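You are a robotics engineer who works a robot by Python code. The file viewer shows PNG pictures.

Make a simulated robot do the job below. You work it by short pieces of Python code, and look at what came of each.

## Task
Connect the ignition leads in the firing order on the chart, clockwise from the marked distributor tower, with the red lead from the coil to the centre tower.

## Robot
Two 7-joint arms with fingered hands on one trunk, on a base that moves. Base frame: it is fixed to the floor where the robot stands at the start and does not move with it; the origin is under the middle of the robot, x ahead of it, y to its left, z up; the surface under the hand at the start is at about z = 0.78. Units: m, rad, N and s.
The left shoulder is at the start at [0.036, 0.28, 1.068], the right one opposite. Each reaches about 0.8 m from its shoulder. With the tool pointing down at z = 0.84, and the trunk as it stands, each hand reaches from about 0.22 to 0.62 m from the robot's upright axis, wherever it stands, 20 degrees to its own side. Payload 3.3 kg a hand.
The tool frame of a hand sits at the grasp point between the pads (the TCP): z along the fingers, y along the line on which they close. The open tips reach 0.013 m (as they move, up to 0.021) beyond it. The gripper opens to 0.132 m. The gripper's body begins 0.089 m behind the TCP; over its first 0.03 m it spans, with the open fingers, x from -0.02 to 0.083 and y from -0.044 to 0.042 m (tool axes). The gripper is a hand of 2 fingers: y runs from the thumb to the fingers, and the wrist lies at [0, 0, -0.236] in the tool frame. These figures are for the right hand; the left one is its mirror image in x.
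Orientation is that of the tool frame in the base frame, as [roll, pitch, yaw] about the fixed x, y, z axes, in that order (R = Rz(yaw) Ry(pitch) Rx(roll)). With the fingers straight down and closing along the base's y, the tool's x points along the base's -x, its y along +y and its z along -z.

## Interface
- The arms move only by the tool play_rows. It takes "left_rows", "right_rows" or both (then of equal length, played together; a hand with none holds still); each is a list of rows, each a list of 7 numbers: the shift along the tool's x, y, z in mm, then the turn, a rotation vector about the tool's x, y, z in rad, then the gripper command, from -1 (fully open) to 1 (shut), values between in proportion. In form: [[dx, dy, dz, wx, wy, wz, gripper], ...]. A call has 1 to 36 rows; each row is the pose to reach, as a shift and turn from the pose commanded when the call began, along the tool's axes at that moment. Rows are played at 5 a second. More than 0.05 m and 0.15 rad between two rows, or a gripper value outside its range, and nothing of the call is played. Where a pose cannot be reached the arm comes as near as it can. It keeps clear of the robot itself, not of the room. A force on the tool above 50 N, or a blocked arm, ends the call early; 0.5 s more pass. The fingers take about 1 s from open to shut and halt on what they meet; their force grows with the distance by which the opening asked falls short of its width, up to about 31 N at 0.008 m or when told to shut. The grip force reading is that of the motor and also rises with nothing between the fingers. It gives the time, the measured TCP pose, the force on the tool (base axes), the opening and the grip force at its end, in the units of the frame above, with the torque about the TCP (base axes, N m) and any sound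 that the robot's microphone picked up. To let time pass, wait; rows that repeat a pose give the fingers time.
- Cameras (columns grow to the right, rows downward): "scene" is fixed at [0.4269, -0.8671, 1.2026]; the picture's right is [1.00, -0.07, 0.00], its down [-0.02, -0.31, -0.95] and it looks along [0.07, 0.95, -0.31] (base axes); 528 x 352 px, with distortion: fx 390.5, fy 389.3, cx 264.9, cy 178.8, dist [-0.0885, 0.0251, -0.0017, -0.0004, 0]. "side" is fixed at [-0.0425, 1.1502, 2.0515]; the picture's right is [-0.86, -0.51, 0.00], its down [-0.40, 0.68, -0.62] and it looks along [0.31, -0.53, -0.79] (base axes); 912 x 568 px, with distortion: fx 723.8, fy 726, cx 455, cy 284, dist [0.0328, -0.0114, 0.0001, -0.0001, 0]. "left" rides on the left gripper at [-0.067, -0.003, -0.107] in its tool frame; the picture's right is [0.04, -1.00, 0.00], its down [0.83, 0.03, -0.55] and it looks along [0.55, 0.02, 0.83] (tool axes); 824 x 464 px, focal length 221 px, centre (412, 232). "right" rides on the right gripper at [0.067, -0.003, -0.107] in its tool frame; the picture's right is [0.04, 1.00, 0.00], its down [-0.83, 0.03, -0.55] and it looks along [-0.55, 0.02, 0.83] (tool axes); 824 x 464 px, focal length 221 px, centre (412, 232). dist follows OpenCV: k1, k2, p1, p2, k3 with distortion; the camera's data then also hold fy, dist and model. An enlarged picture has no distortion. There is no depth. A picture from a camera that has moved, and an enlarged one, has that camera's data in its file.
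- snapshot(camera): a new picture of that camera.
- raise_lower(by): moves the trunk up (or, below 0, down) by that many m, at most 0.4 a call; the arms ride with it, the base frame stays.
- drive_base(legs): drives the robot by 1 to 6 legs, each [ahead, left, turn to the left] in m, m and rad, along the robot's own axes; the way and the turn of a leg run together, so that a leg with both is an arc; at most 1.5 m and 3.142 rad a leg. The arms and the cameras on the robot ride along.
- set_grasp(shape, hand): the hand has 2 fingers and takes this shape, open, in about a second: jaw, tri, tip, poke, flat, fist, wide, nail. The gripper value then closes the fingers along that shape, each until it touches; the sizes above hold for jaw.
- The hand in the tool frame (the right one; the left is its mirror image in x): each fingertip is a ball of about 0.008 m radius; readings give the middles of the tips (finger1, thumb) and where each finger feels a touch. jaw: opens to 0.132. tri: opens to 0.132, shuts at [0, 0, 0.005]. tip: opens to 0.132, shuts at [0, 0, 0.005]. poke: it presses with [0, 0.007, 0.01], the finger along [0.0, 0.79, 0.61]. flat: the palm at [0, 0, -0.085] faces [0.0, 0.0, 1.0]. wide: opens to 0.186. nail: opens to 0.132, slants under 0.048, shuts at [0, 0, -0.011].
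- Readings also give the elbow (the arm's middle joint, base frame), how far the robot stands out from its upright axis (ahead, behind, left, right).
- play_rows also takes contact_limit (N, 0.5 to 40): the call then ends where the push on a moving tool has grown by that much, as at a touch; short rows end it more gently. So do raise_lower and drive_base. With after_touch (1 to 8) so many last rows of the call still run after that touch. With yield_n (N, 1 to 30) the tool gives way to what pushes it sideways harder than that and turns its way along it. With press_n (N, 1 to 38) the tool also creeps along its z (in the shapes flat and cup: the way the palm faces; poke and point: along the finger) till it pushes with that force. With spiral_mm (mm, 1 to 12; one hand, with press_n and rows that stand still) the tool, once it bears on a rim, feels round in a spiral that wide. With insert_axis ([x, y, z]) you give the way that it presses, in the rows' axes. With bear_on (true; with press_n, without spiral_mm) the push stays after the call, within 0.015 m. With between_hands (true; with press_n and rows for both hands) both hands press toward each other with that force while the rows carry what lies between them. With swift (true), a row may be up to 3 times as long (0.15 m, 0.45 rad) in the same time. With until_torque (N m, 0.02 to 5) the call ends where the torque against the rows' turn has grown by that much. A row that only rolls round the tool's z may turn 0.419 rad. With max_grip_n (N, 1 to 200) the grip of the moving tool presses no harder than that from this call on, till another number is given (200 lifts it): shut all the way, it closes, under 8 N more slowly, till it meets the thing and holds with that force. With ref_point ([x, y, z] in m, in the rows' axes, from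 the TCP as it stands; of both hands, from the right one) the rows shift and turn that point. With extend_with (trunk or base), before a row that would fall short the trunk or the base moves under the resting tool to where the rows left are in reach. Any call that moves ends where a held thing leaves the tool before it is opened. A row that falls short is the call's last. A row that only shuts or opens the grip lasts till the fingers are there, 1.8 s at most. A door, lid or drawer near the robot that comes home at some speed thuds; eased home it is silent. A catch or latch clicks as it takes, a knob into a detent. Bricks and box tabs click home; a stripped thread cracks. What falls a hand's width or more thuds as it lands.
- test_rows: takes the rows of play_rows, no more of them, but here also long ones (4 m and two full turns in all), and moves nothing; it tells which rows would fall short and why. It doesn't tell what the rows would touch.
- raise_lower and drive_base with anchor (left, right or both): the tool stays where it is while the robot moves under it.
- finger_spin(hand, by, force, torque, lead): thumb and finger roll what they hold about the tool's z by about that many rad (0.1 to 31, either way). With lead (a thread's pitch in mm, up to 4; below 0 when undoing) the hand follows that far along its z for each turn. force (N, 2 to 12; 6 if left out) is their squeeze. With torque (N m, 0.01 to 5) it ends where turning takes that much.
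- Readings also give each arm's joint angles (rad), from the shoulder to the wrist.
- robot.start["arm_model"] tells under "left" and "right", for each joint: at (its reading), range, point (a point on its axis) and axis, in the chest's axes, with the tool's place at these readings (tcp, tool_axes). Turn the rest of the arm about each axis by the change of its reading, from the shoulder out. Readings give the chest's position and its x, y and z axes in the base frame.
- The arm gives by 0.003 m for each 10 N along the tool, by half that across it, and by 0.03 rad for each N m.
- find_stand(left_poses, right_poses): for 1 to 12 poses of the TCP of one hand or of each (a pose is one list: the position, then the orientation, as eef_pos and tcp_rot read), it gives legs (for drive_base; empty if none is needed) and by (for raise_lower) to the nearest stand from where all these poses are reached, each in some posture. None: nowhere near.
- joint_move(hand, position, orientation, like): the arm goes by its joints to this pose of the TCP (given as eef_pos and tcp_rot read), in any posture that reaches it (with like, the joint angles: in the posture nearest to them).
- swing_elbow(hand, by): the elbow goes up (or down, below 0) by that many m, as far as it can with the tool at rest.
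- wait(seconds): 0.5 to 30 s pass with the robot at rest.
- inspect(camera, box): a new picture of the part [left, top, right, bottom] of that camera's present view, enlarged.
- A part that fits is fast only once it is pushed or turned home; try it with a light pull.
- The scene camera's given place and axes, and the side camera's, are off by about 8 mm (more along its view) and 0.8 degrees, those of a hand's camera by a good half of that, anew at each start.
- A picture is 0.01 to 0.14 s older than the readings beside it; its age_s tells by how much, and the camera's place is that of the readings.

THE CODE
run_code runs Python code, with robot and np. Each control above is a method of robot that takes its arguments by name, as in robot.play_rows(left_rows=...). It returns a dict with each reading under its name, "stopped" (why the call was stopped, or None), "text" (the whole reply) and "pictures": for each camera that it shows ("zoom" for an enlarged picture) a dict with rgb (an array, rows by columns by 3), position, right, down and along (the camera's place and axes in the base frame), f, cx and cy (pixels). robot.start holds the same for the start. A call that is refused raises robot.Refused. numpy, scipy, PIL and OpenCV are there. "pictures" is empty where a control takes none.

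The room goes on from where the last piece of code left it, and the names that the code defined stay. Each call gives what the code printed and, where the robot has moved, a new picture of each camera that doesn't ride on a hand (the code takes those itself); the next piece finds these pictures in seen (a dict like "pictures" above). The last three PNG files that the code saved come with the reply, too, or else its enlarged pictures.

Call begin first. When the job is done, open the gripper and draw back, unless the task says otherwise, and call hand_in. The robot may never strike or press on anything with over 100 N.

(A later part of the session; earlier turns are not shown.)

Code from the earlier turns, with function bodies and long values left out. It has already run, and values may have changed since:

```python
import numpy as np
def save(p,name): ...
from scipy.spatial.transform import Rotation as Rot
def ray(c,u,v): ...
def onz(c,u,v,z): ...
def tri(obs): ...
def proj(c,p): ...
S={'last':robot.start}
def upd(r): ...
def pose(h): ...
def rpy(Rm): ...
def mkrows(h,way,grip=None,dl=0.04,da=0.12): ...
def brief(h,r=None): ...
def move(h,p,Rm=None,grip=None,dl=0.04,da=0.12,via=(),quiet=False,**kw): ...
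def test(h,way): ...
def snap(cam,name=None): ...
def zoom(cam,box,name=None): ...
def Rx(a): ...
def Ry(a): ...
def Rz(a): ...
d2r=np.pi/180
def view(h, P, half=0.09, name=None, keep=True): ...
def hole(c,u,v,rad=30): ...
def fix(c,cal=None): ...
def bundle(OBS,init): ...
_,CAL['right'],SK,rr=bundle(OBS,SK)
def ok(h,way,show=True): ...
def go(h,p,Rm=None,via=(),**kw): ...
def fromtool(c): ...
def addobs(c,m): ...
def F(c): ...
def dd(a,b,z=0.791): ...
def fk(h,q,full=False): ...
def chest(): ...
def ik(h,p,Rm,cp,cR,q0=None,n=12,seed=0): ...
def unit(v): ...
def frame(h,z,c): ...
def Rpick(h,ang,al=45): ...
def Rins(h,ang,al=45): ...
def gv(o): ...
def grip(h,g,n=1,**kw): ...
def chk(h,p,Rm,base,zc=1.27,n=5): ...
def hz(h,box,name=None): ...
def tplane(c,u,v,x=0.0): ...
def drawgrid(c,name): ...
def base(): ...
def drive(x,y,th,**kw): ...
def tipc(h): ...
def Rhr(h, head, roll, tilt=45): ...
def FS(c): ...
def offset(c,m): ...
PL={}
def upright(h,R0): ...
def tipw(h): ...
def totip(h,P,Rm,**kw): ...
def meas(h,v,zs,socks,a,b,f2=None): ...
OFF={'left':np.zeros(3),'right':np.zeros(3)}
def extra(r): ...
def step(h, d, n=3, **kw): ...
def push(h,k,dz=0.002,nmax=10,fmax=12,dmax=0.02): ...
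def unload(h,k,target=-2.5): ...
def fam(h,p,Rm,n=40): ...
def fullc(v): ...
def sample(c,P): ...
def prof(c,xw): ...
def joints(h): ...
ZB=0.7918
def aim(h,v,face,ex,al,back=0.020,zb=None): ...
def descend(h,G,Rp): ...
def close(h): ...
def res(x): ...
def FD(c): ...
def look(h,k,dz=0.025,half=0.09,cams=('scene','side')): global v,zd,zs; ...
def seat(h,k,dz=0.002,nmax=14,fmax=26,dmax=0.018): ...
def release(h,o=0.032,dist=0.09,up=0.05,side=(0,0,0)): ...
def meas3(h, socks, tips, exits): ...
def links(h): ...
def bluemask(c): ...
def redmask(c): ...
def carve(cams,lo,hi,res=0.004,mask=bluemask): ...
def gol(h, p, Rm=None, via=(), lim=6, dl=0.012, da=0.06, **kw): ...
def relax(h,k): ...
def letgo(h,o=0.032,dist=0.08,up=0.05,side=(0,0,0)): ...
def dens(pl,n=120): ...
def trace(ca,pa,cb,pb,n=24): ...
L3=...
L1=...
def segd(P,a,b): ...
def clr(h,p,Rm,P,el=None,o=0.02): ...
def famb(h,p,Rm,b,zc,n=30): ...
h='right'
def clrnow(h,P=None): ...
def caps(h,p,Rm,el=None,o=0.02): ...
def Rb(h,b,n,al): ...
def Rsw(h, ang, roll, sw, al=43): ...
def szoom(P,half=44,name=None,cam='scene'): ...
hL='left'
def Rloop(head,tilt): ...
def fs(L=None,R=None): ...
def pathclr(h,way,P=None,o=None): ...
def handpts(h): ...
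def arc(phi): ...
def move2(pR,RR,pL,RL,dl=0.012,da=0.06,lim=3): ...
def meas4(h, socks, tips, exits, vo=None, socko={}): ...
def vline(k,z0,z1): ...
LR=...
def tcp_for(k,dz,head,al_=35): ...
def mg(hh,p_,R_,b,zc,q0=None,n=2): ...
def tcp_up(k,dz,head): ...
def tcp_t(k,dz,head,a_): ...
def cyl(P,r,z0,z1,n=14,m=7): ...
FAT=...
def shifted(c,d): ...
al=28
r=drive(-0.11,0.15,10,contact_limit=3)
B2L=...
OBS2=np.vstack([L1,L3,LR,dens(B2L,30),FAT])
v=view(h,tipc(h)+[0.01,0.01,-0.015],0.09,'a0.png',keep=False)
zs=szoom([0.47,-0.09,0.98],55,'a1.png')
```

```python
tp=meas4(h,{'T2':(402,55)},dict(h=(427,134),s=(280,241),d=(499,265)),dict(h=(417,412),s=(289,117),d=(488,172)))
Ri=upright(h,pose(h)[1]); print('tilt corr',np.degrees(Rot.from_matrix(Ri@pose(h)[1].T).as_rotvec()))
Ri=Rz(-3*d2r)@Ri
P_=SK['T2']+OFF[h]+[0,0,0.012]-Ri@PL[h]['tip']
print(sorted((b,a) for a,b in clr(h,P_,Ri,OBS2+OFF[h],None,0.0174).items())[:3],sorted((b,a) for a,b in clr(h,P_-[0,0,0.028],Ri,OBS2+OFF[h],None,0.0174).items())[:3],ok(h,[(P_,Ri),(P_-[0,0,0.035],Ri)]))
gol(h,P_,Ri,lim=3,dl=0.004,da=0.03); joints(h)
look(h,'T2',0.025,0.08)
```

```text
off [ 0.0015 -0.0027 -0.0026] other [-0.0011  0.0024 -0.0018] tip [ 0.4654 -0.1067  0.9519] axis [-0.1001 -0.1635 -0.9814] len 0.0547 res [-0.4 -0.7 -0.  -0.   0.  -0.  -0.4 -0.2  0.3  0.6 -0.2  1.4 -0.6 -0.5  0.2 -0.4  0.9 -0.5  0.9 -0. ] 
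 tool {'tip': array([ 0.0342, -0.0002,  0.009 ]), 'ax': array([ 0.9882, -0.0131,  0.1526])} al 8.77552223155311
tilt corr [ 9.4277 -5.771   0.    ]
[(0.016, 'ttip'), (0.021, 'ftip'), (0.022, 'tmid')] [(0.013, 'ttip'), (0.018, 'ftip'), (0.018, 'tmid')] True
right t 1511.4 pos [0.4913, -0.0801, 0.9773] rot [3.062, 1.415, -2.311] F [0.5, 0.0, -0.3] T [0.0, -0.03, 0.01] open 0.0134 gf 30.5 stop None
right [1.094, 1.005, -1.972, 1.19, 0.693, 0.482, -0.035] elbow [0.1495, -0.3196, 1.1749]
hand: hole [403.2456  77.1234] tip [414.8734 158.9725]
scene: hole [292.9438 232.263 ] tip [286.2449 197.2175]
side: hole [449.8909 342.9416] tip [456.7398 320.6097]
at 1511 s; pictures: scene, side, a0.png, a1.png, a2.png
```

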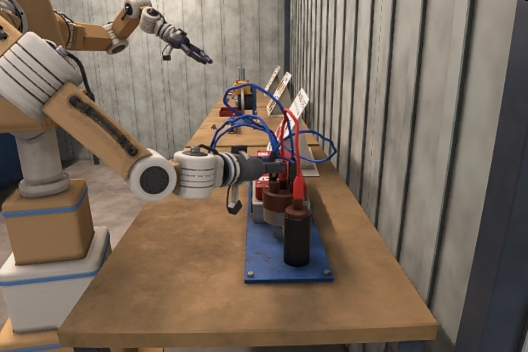

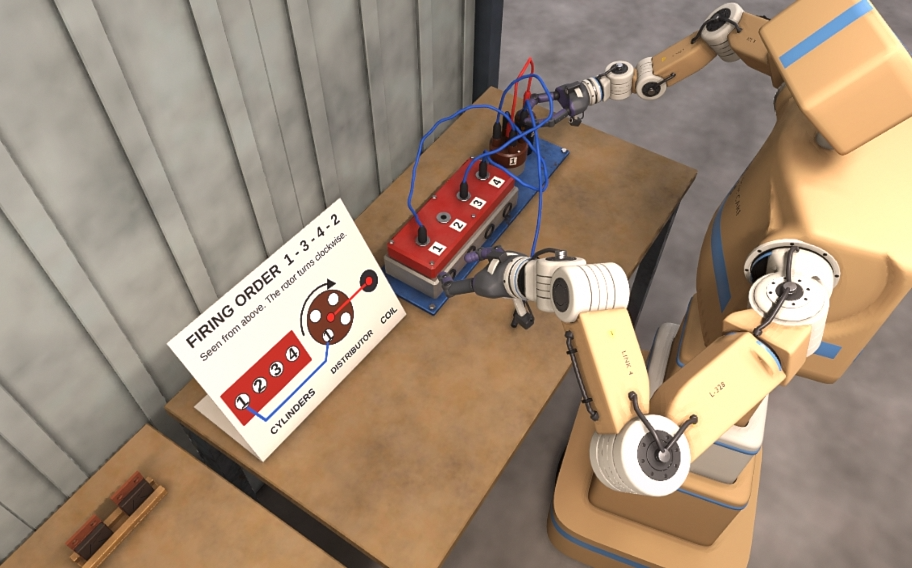

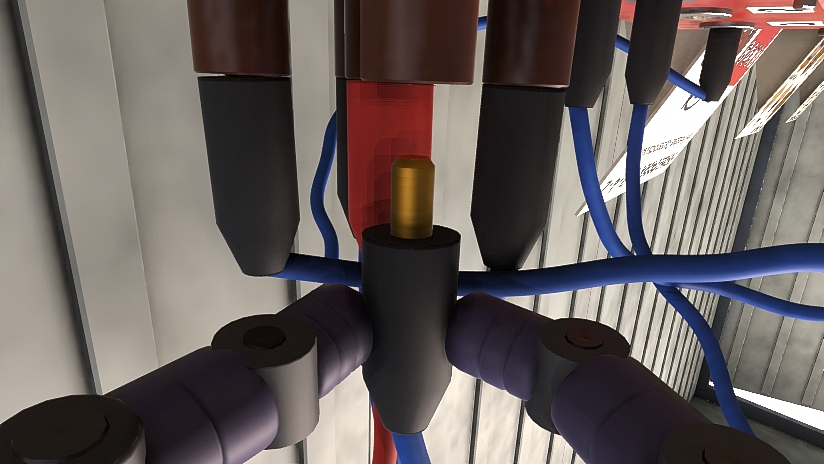

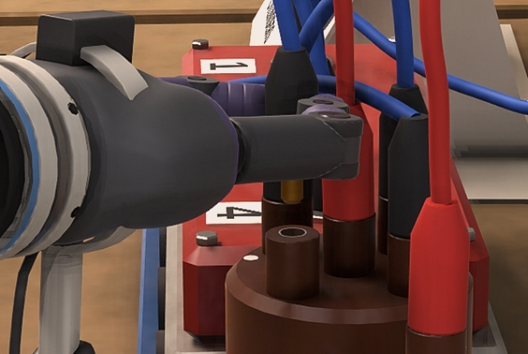

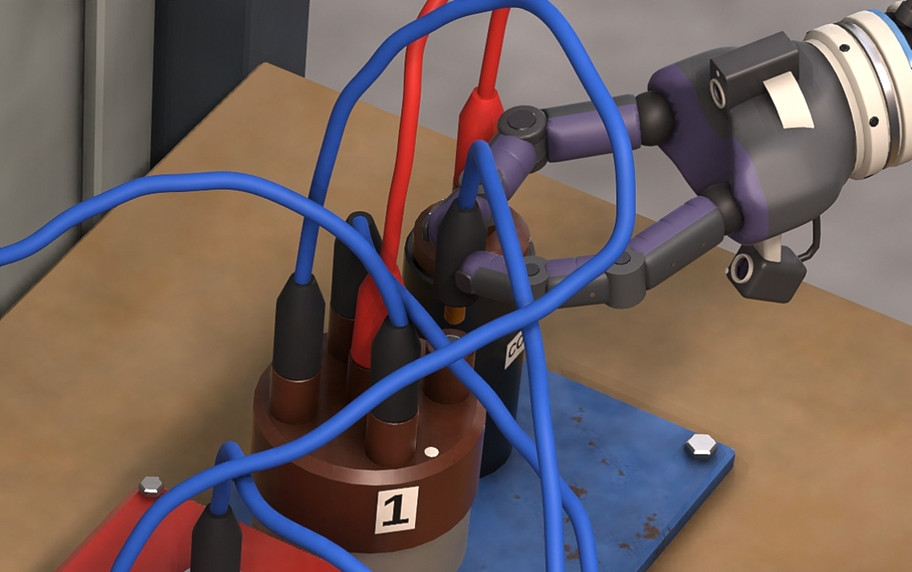

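```python
tp=meas4(h,{'T2':(419,83),'T4':(243,74),'T1':(527,86)},dict(h=(413,158),s=(292,202),d=(455,321)),dict(h=(405,424),d=(467,208)))
print('tip-hole',(tp-SK['T2'])*1000)
Ri=upright(h,pose(h)[1]); print('tilt corr',np.degrees(Rot.from_matrix(Ri@pose(h)[1].T).as_rotvec()))
z1=view(h,SK['T2']+OFF[h]+[0.02,0.02,0.0],0.045,'z1.png',keep=False)
```

```text
off [-0.0003 -0.0009 -0.0016] other [-0.0011  0.0024 -0.0018] tip [ 0.4936 -0.0764  0.9434] axis [ 0.0072  0.0035 -1.    ] len 0.0539 res [-0.6  0.6  0.3  0.  -0.  -0.  -0.3  0.5 -0.3  1.1  0.1 -1.3  0.6 -0.4  0.   0.1 -0.3 -1.3  0.  -0.1  0.  -0.1] 
 tool {'tip': array([ 0.0345, -0.0003,  0.0089]), 'ax': array([ 0.9867, -0.0158,  0.1617])} al 9.307952238522423
tip-hole [-0.4607 -1.0016 11.6324]
tilt corr [-0.1996  0.4097 -0.    ]
at 1511 s; pictures: z1.png
```

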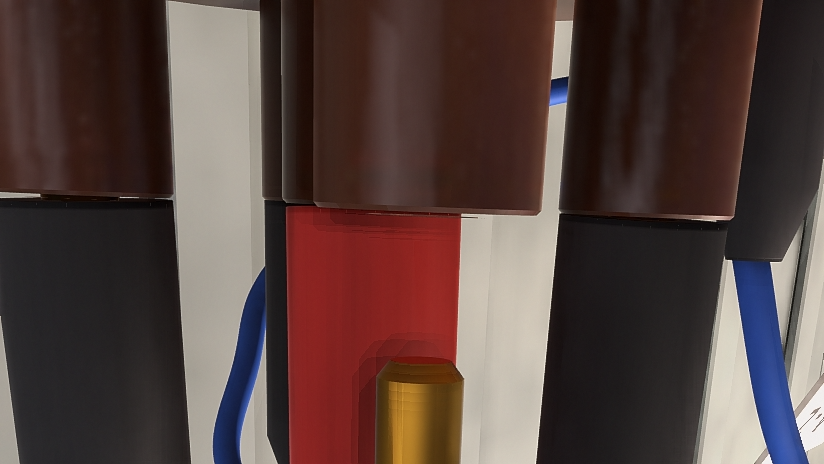

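```python
R1=pose(h)[1]
gol(h,SK['T2']+OFF[h]+[0,0,0.004]-R1@PL[h]['tip'],R1,lim=3,dl=0.003)
d=SK['T2']+OFF[h]-tipw(h); print(d*1000)
if np.linalg.norm(d[:2])>0.0007: step(h,[d[0]*0.8,d[1]*0.8,0]); print((SK['T2']+OFF[h]-tipw(h))*1000)
push(h,'T2',0.002,5,5,0.004)
look(h,'T2',0.015,0.08)
```

```text
right t 1512.6 pos [0.493, -0.0782, 0.9687] rot [3.062, 1.415, -2.311] F [-0.1, -0.2, -0.1] T [0.0, 0.01, -0.04] open 0.0137 gf 30.6 stop None
[-1.2393 -0.8984 -3.0324]
[-0.5502 -0.789  -3.8323]
[ 0.1 -0.3 -0.5] [-0.48 -0.06 -0.17] 0.0137 None []
[-0.9  0.6  1.2] [-0.52 -0.22 -0.23] 0.0137 None []
[-1.1 -0.7  2.1] [ 0.02 -0.17 -0.17] 0.0137 None []
[-0.  -0.1  5.8] [ 0.71 -0.22  1.19] 0.0137 None []
hand: hole [407.2167 152.7297] tip [408.6817 118.1619]
scene: hole [292.9438 208.163 ] tip [292.9289 223.2965]
side: hole [449.6691 321.9394] tip [448.3737 333.4105]
at 1516 s; pictures: scene, side, a0.png, a1.png, a2.png
```

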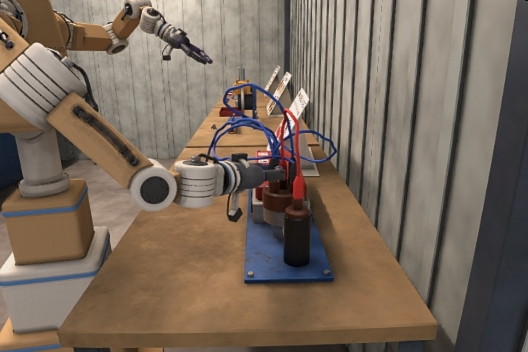

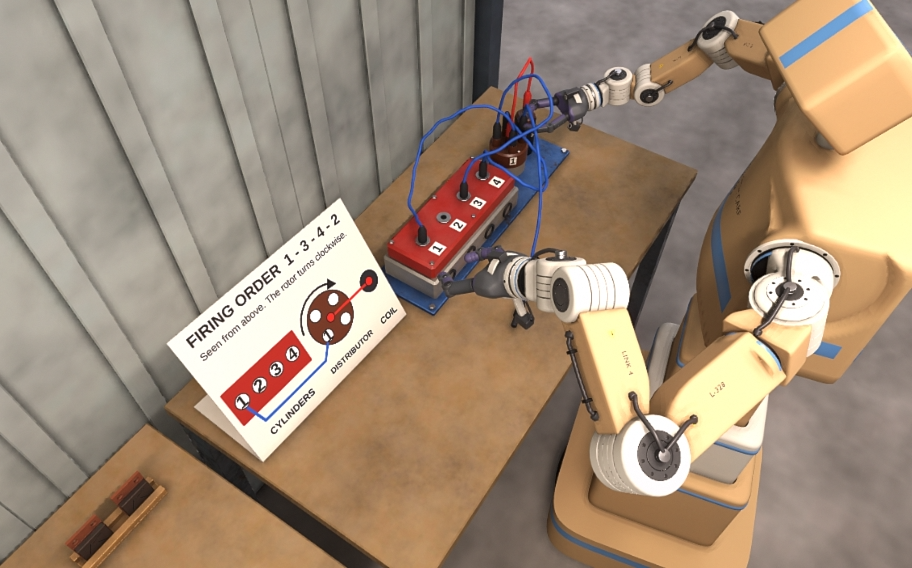

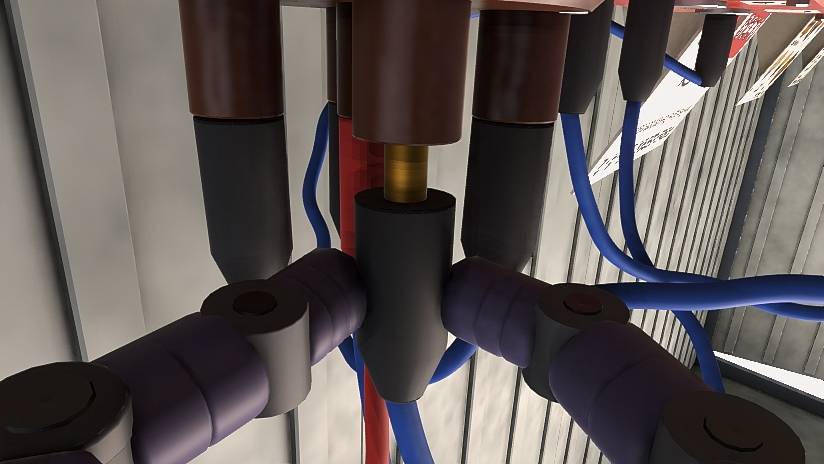

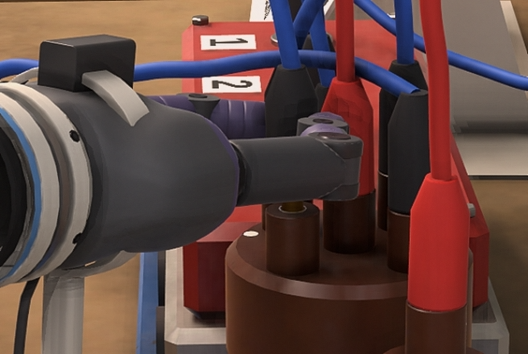

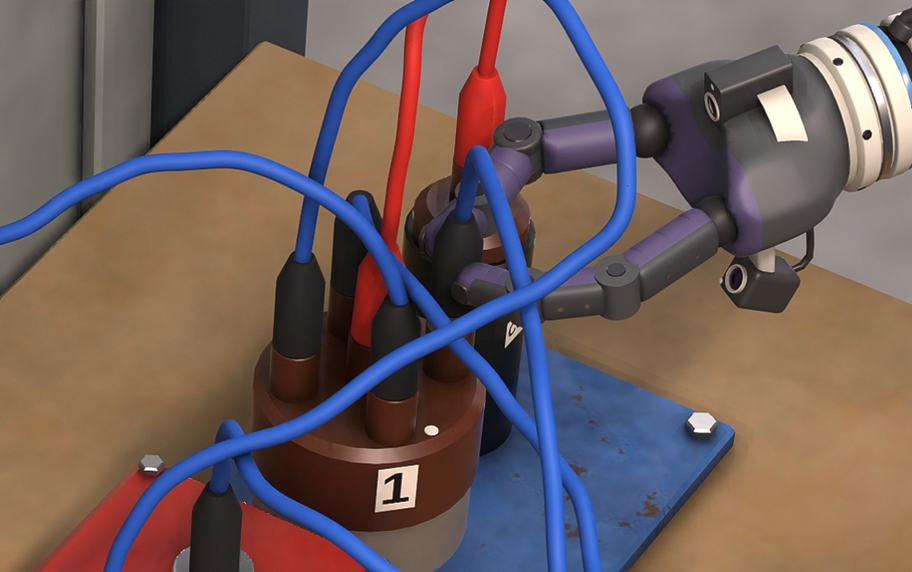

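```python
sn=seat(h,'T2',0.002,12,24,0.018); print(sn); joints(h)
if sn: relax(h,'T2')
look(h,'T2',0.01,0.07,cams=('scene',))
```

```text
[-0.3  0.1  5.1] [ 0.7  -1.    3.28] 0.0137 None []
[-0.9  0.4  7.8] [-0.11 -0.34  3.57] 0.0137 None []
[-1.8  1.3  9.8] [ 0.66 -1.06  3.26] 0.0137 None []
[-1.   0.4 10.1] [ 0.67 -0.98  5.39] 0.0137 None []
[-0.8  0.2 11.6] [-0.56 -1.27  8.61] 0.0137 None []
[-1.4  1.3 11.4] [-0.06 -0.95 11.31] 0.0137 None []
[-0.7  1.4 14.7] [-0.44 -0.93 10.63] 0.0138 None ['heard: snap']
[-1.8 -0.2 15.8] [-0.78 -1.51 10.31] 0.0138 None []
True
right [0.974, 0.923, -1.901, 1.035, 0.756, 0.532, -0.009] elbow [0.1533, -0.3007, 1.1474]
[-1.5 -0.1 15.6] [0.07, -1.27, 6.53] []
[-1.5  0.  15.5] [1.65, -0.99, 3.87] []
[-1.4  0.2 15.4] [1.23, -0.75, 2.37] []
hand: hole [412.022 173.99 ] tip [408.1317  68.4986]
scene: hole [293.0114 193.4183] tip [296.6978 234.0618]
at 1524 s; pictures: scene, side, a0.png, a1.png
```

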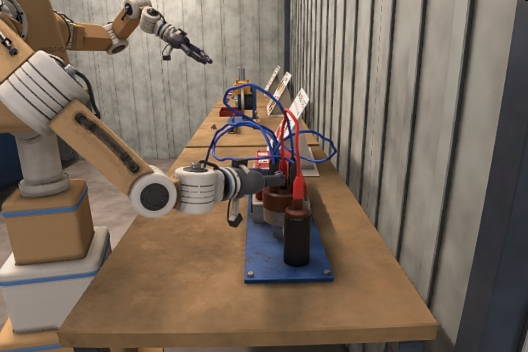

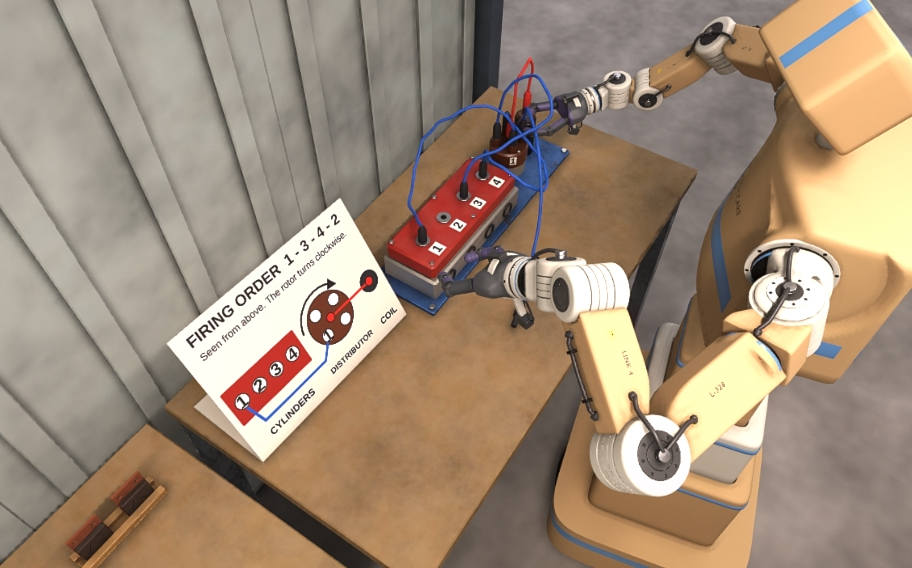

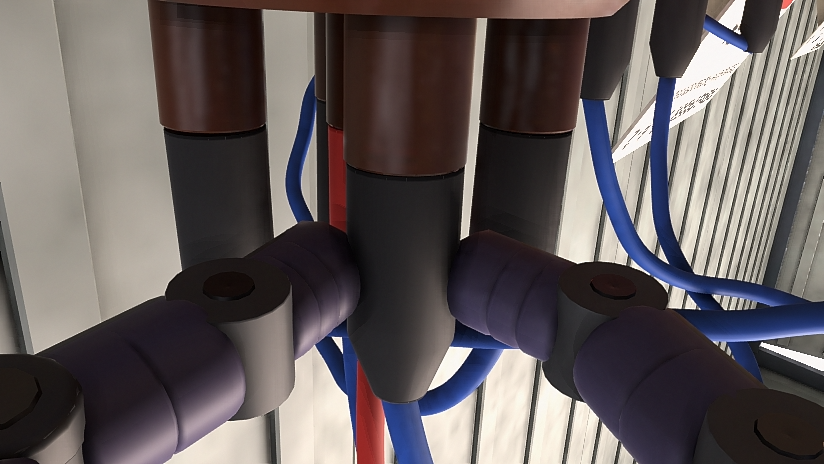

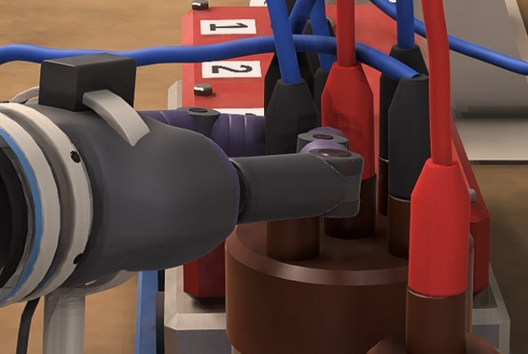

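```python
letgo(h,0.032,0.09,0.02)
gol(h,[0.33,-0.2,1.02],Rins(h,45,20),lim=4,dl=0.015); joints(h)
vr=view(h,[0.49,-0.06,0.97],0.13,'vr.png',keep=False)
vl=snap(hL,'vl.png')
zs=szoom([0.36,0.1,0.9],90,'zs.png')
```

```text
right t 1525.2 pos [0.4931, -0.0797, 0.95] rot [3.06, 1.416, -2.312] F [-0.3, 0.0, 0.3] T [-0.02, 0.02, 0.0] open 0.0336 gf 0.0 stop None
  tips [[-0.0004, 0.0239, 0.0047], [0.0002, -0.0253, 0.0048]]
right t 1529.7 pos [0.4401, -0.1513, 0.9704] rot [3.057, 1.416, -2.312] F [-0.9, -0.6, 1.1] T [-0.04, 0.01, 0.01] open 0.0336 gf 0.0 stop None
right t 1535.4 pos [0.3286, -0.2011, 1.0186] rot [-3.136, 1.227, -2.346] F [0.2, 0.0, 0.3] T [0.01, 0.02, -0.01] open 0.0336 gf 0.1 stop None
right [1.154, 1.801, -1.929, 1.957, 0.286, 0.438, -0.384] elbow [-0.0273, -0.4088, 1.2706]
at 1535 s; pictures: scene, side, vr.png, vl.png, zs.png
```

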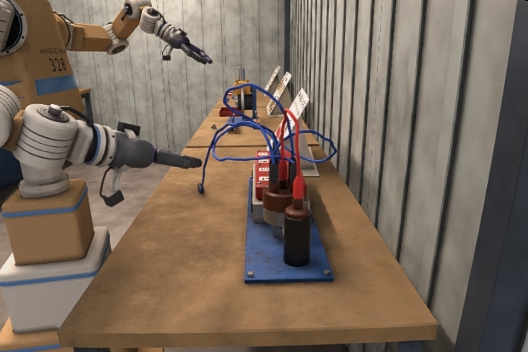

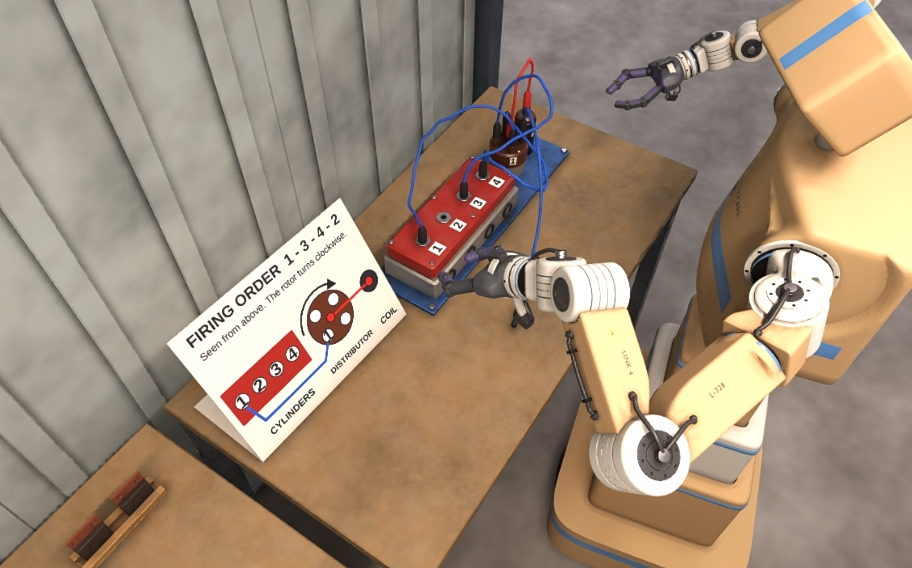

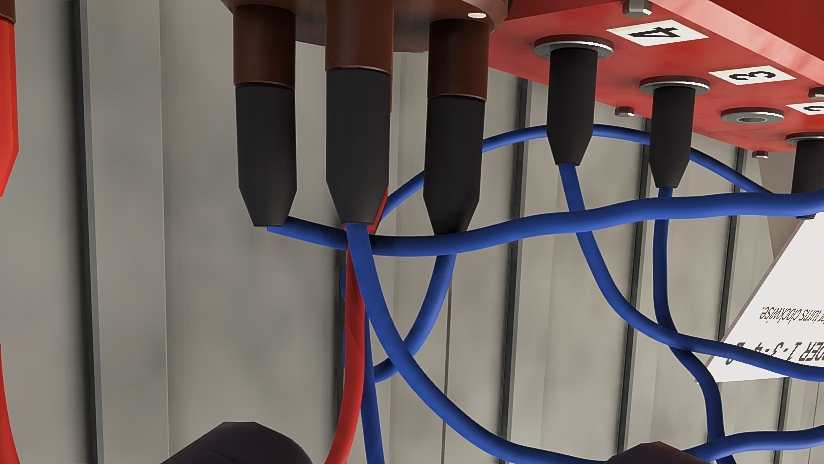

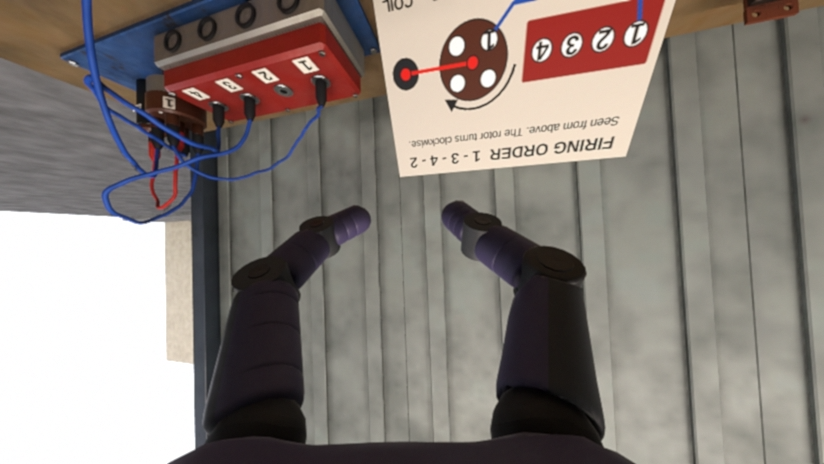

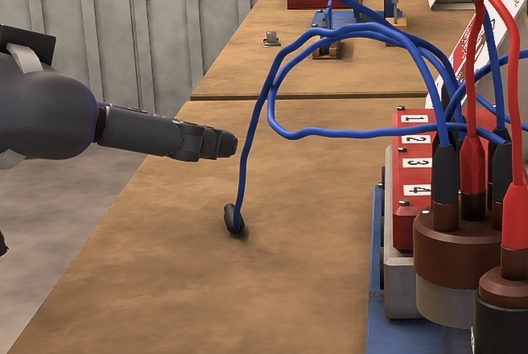

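```python
gol(h,[0.28,-0.2,1.1],Rins(h,45,30),lim=4,dl=0.02)
gol(hL,[0.27,0.56,1.17],Rloop(-10,55),lim=6,dl=0.025)
r=drive(-0.1,0.0,-4,contact_limit=5); print(r['text'].split('\n')[-1],extra(r)); joints(hL)
zs=szoom([0.3,0.31,0.8],30,'zs.png')
zd=szoom([0.3,0.3,0.8],80,'zd.png','side')
```

```text
right t 1539.8 pos [0.2817, -0.1994, 1.1003] rot [3.141, 1.04, -2.362] F [0.0, 0.7, 0.0] T [0.01, 0.04, 0.0] open 0.0336 gf 0.1 stop None
left t 1542.8 pos [0.2704, 0.5598, 1.1701] rot [-3.133, -0.961, -0.186] F [0.7, -0.3, 0.9] T [0.0, 0.02, 0.03] open 0.0402 gf 0.1 stop None
base [-0.0982, -0.0017, -0.068] stop None L [0.367, 0.3008, 1.1699] R [0.1956, -0.4379, 1.1011]
stops so far: 1 []
left [1.29, 1.379, -0.749, 2.332, -1.194, -0.201, 0.553] elbow [0.039, 0.5527, 1.2609]
at 1549 s; pictures: scene, side, zs.png, zd.png
```

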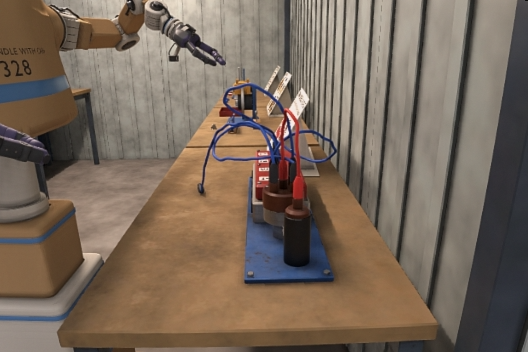

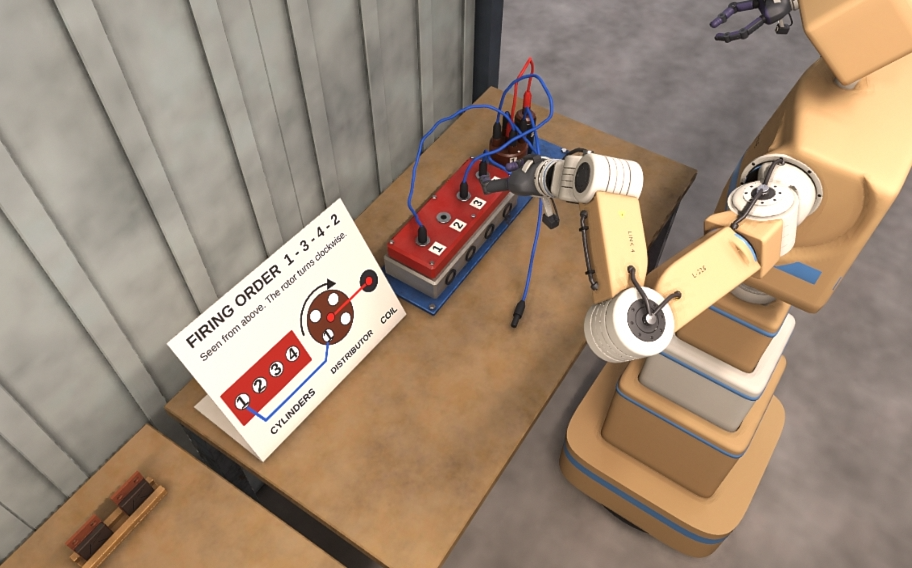

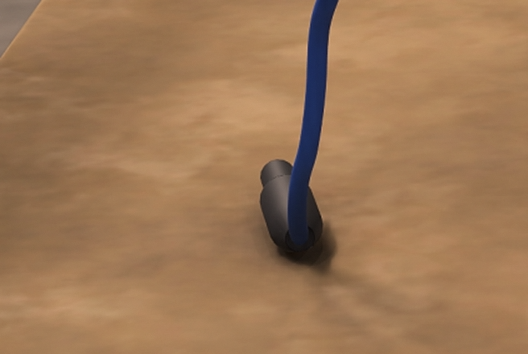

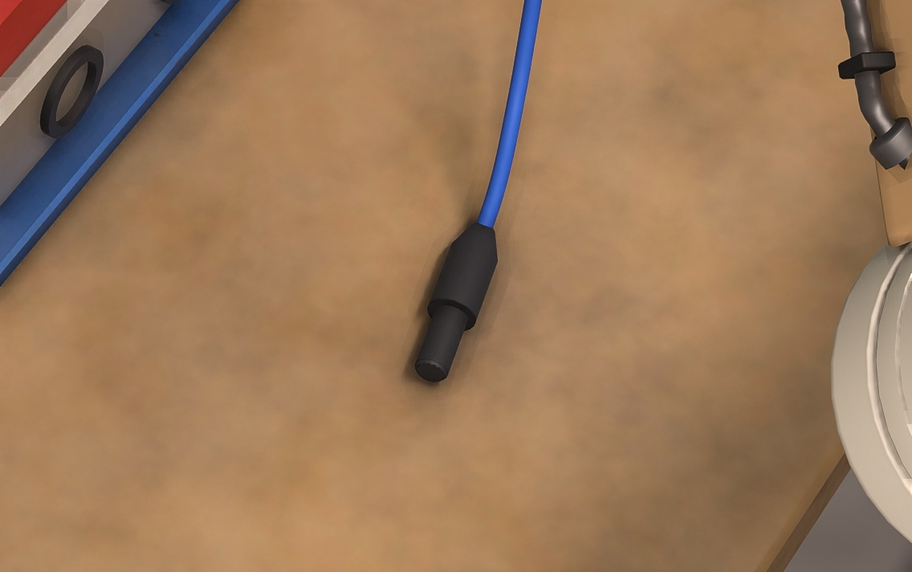

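```python
fd=FD(zd); fsc=FS(zs)
A=onz(fd,452,314,ZB); B=onz(fd,486,226,ZB); T=onz(fd,431,370,ZB); print(A,B,T,tri([(fd,486,226),(fsc,299,243)]),tri([(fd,431,370),(fsc,276,170)]))
t=unit(A-B); hd=np.degrees(np.arctan2(t[1],t[0])); G0=A-0.021*t; print(hd,G0)
al=24
PL[hL]=dict(tip=np.array([-0.048*np.cos(al*d2r),0,0.0048+0.048*np.sin(al*d2r)]),ax=np.array([-np.cos(al*d2r),0,np.sin(al*d2r)]))
def tcpL(k,dz,head,a_):
    R_=Rins(hL,head,a_); return np.array(SK[k])+OFF[hL]+[0,0,dz]-R_@PL[hL]['tip'],R_
W1=[([0.34,0.36,1.05],Rins(hL,-45,45)),([0.32,0.35,0.95],Rins(hL,-62,70)),([0.31,0.33,0.89],Rpick(hL,hd+4,3)),(G0+[0,0,0.06],Rpick(hL,hd,al)),(G0,Rpick(hL,hd,al))]
W2=[([0.32,0.31,0.88],Rpick(hL,hd+4,3)),([0.35,0.30,0.93],Rins(hL,-58,62)),([0.41,0.27,0.96],Rins(hL,-30,al+5)),tcpL('c2',0.02,-15,al),tcpL('c2',-0.032,-15,al)]
print(ok(hL,W1)); print(ok(hL,W1+W2))
b=base(); b=(b[0],b[1],b[2]/d2r); q=np.array(S['last']['left_joint angles'])
for P_,R_ in W1+W2:
    m=mg(hL,P_,R_,b,chest()[0][2],q,1); print(m)
    if m[1] is not None: q=m[1]
```

```text
[0.2955 0.2999 0.7918] [0.3037 0.2568 0.7918] [0.2903 0.3264 0.7918] (array([0.3061, 0.2543, 0.788 ]), [1.3, 1.3]) (array([0.2921, 0.3254, 0.7901]), [1.4, 1.4])
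100.74452775090488 [0.2994 0.2793 0.7918]
True
True
(0.53, array([ 0.87,  1.58, -0.85,  1.98, -0.82,  0.23, -0.21]), array([-0.01,  0.57,  1.26]))
(0.31, array([ 1.56,  1.21, -1.66,  1.77, -1.16,  0.13, -0.43]), array([0.09, 0.53, 1.26]))
(0.22, array([ 1.64,  0.78, -1.99,  1.65, -1.25,  0.  , -0.37]), array([0.18, 0.45, 1.27]))
(0.13, array([ 1.58,  0.21, -2.23,  1.39, -1.34,  0.07, -0.13]), array([0.23, 0.3 , 1.25]))
(0.12, array([ 1.36,  0.18, -2.12,  1.14, -1.35, -0.08, -0.28]), array([0.23, 0.29, 1.19]))
(0.23, array([ 1.61,  0.7 , -1.98,  1.59, -1.24,  0.  , -0.36]), array([0.19, 0.43, 1.26]))
(0.47, array([ 1.31,  1.15, -1.47,  1.75, -1.  ,  0.05, -0.37]), array([0.1 , 0.52, 1.23]))
(0.55, array([ 0.62,  1.24, -1.13,  1.97, -0.09, -0.31, -0.33]), array([0.04, 0.54, 1.17]))
(0.88, array([ 0.68,  0.76, -0.99,  1.63, -0.04, -0.6 , -0.46]), array([0.11, 0.45, 1.1 ]))
(1.04, array([ 0.58,  0.67, -0.96,  1.48,  0.07, -0.48, -0.6 ]), array([0.1 , 0.43, 1.07]))
at 1549 s; pictures: scene, side
```

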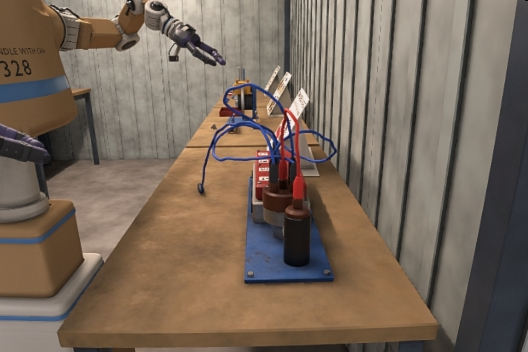

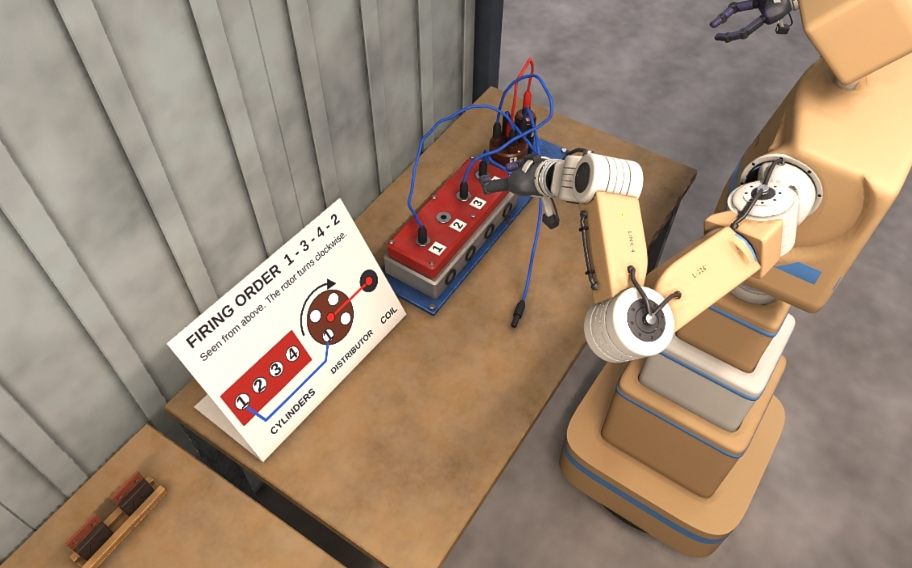

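```python
al=18
PL[hL]=dict(tip=np.array([-0.048*np.cos(al*d2r),0,0.0048+0.048*np.sin(al*d2r)]),ax=np.array([-np.cos(al*d2r),0,np.sin(al*d2r)]))
grip(hL,gv(0.034),1)
for P_,R_ in W1[:3]+[(G0+[0,0,0.06],Rpick(hL,hd,al))]:
    gol(hL,P_,R_,lim=4,dl=0.02,da=0.08); joints(hL)
v=view(hL,G0+[0,0.01,0],0.075,'a0.png')
zs=szoom(G0+[0,0,0.06],60,'a1.png')
```

```text
left t 1549.4 pos [0.3669, 0.3012, 1.1699] rot [-3.13, -0.961, -0.428] F [0.1, -0.2, -0.6] T [0.0, 0.04, 0.04] open 0.031 gf 0.1 stop None
  tips [[0.0, 0.0225, 0.0052], [0.0004, -0.0249, 0.0051]]
left t 1556.0 pos [0.3421, 0.3596, 1.0493] rot [3.138, -0.786, -0.783] F [1.0, -1.0, 0.0] T [0.0, -0.01, -0.01] open 0.0335 gf 0.1 stop None
left [0.969, 1.567, -0.935, 1.986, -0.827, 0.216, -0.209] elbow [-0.0088, 0.567, 1.2655]
left t 1560.6 pos [0.3185, 0.3485, 0.9494] rot [3.141, -0.348, -1.086] F [0.2, 0.4, 0.6] T [-0.03, 0.0, -0.03] open 0.0335 gf 0.0 stop None
left [1.234, 1.189, -1.176, 1.761, -1.349, 0.047, -0.476] elbow [0.0885, 0.5267, 1.2217]
left t 1563.5 pos [0.3115, 0.3301, 0.8911] rot [3.137, 0.051, -1.313] F [0.2, 0.1, 0.1] T [0.02, -0.01, -0.02] open 0.0335 gf 0.0 stop None
left [1.524, 0.798, -1.768, 1.621, -1.381, -0.072, -0.422] elbow [0.1767, 0.4527, 1.2448]
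left t 1567.1 pos [0.2997, 0.2789, 0.8511] rot [-3.14, 0.317, -1.386] F [1.0, -0.3, 0.2] T [0.0, 0.01, -0.02] open 0.0335 gf 0.2 stop None
left [1.574, 0.346, -2.119, 1.491, -1.332, -0.021, -0.164] elbow [0.2305, 0.3336, 1.2433]
at 1567 s; pictures: scene, side, a0.png, a1.png
```

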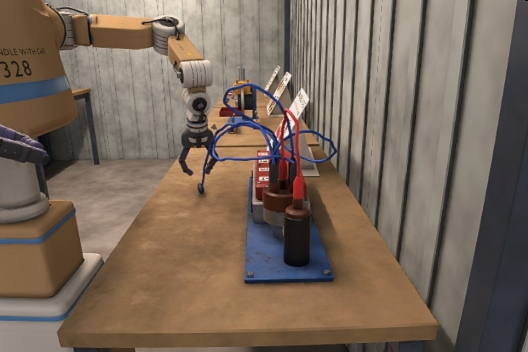

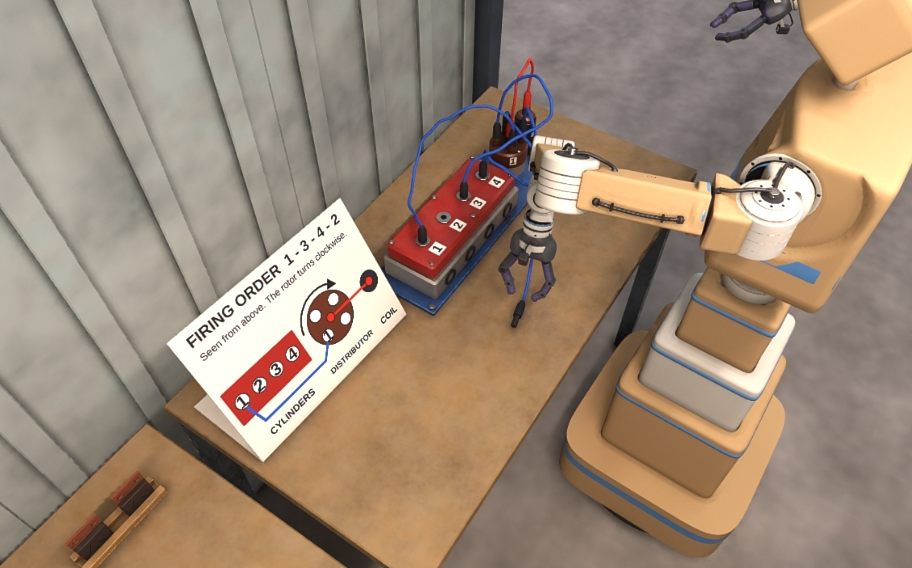

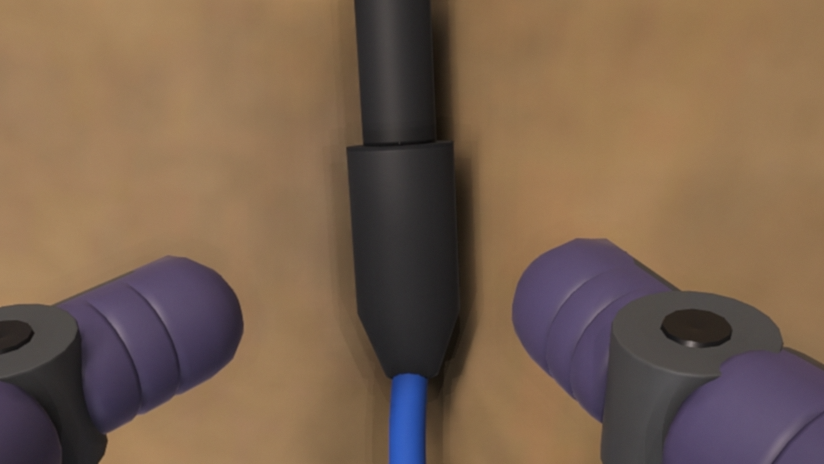

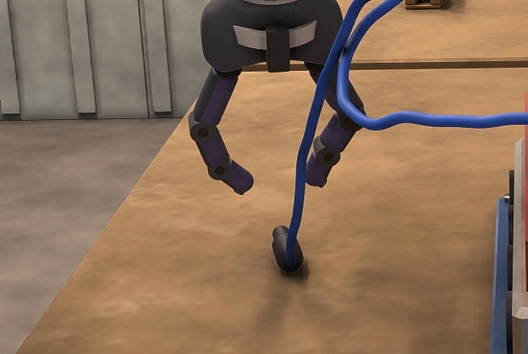

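```python
brief(hL)
G,Rp=aim(hL,v,(400,146),(409,375),al,back=0.021); print(G)
v=descend(hL,G,Rp); joints(hL)
zs=szoom(G+[0,0,0.02],40,'a1.png')
```

```text
left t 1567.1 pos [0.2997, 0.2789, 0.8511] rot [-3.14, 0.317, -1.386] F [1.0, -0.3, 0.2] T [0.0, 0.01, -0.02] open 0.0335 gf 0.2 stop None
face [0.2975 0.2993 0.7918] exit [0.305  0.2585 0.7918] len 0.041546171353614124 heading 100.45268233975615
[0.3013 0.2787 0.7918]
left t 1568.2 pos [0.3015, 0.2782, 0.8083] rot [3.141, 0.319, -1.386] F [-0.8, 0.6, 0.8] T [0.01, -0.02, -0.02] open 0.0335 gf 0.0 stop None
left t 1570.4 pos [0.3026, 0.2779, 0.796] rot [-3.139, 0.313, -1.385] F [-0.3, -0.6, 1.7] T [0.0, 0.03, 0.03] open 0.0344 gf 0.1 stop stopped in row 9 (left hand): the force on the tool changed by as much as was asked; the commanded pose now lies on the row's line, as far along as the tool got
tipc [0.3023 0.2794 0.7914] err [ 1.0475  0.6915 -0.3668]
left [1.44, 0.288, -2.162, 1.314, -1.227, -0.063, -0.237] elbow [0.2282, 0.3188, 1.2059]
at 1570 s; pictures: scene, side, a0.png, a1.png
```

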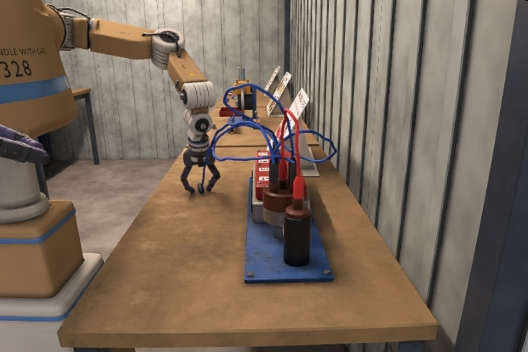

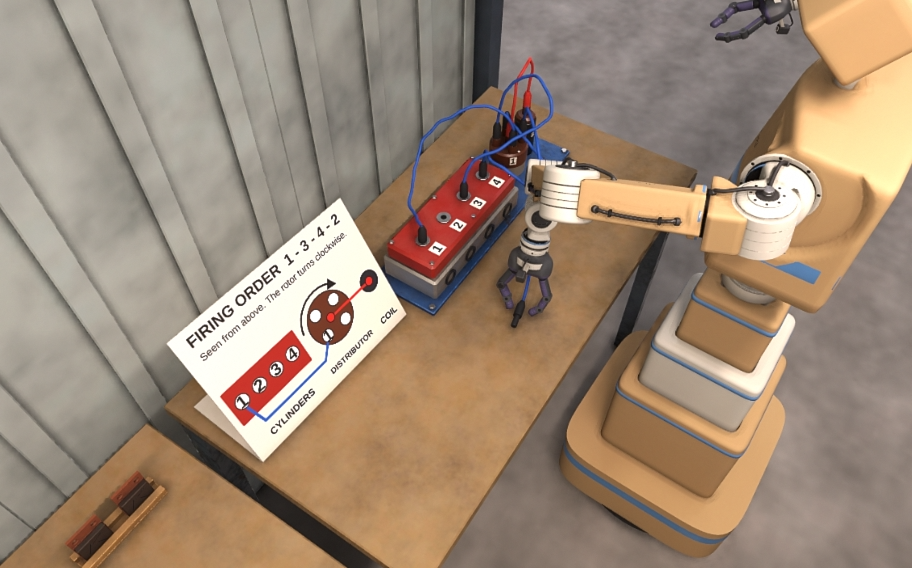

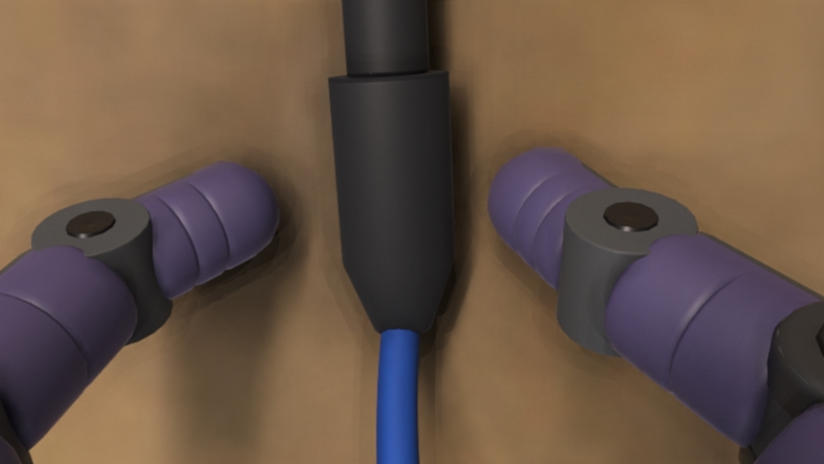

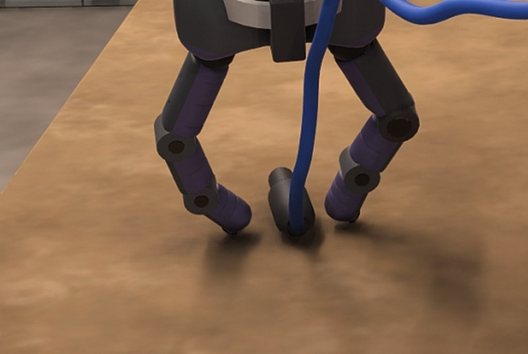

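```python
close(hL)
p,Rm=pose(hL)
gol(hL,p+[0,0,0.03],Rm,lim=3,dl=0.008)
W2=[([0.32,0.29,0.88],Rpick(hL,hd+4,0)),([0.35,0.295,0.93],Rins(hL,-58,60)),([0.41,0.275,0.965],Rins(hL,-32,al+3))]
for P_,R_ in W2:
    gol(hL,P_,R_,lim=2.5,dl=0.012,da=0.07); joints(hL)
v=view(hL,tipc(hL)+[0,0,-0.015],0.11,'a0.png',keep=False); print(proj(F(v),tipw(hL)))
zs=szoom([0.42,0.2,0.97],60,'a1.png'); print(proj(FS(zs),tipw(hL)-OFF[hL]))
zd=szoom([0.44,0.18,0.97],110,'a2.png','side'); print(proj(FD(zd),tipw(hL)-OFF[hL]))
```

```text
left t 1572.7 pos [0.3018, 0.2771, 0.7975] rot [-3.139, 0.313, -1.385] F [-0.4, -0.4, -0.1] T [0.0, 0.02, -0.02] open 0.02 gf 0.0 stop None
  tips [[0.0002, 0.0176, 0.005], [-0.0004, -0.019, 0.0052]]
left t 1573.8 pos [0.3019, 0.2776, 0.7973] rot [-3.139, 0.313, -1.385] F [-0.2, 0.5, 0.2] T [0.04, -0.02, 0.01] open 0.0138 gf 30.5 stop None
  tips [[0.0003, 0.0143, 0.0046], [0.0001, -0.0132, 0.0034]]
[[0.0001, 0.0094, 0.0039], [-0.0005, -0.0083, 0.004]]
left t 1575.4 pos [0.3012, 0.277, 0.8265] rot [-3.137, 0.313, -1.385] F [0.1, 0.6, -0.2] T [-0.02, -0.01, -0.04] open 0.0138 gf 31.2 stop None
left t 1578.7 pos [0.3202, 0.2909, 0.8795] rot [3.138, -0.006, -1.314] F [0.8, -0.3, -0.5] T [0.02, 0.01, 0.02] open 0.0138 gf 31.0 stop None
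left [1.637, 0.698, -2.005, 1.627, -1.164, 0.024, -0.323] elbow [0.1906, 0.4282, 1.2627]
left t 1581.8 pos [0.3491, 0.2938, 0.9293] rot [-3.139, -0.522, -1.012] F [-0.8, 0.2, -0.1] T [-0.04, 0.0, 0.03] open 0.0138 gf 30.4 stop None
left [1.566, 1.161, -1.841, 1.803, -0.792, 0.087, -0.307] elbow [0.0982, 0.5237, 1.2506]
left t 1585.6 pos [0.4114, 0.2771, 0.9658] rot [-3.131, -1.202, -0.568] F [-0.6, 0.6, 0.1] T [-0.01, 0.01, -0.01] open 0.0138 gf 30.6 stop None
left [1.141, 1.26, -1.92, 1.911, 0.379, -0.171, -0.328] elbow [0.0598, 0.5376, 1.1994]
[392.6904  83.268 ]
[273.9201 220.3405]
[398.5442 501.1425]
at 1586 s; pictures: scene, side, a0.png, a1.png, a2.png
```

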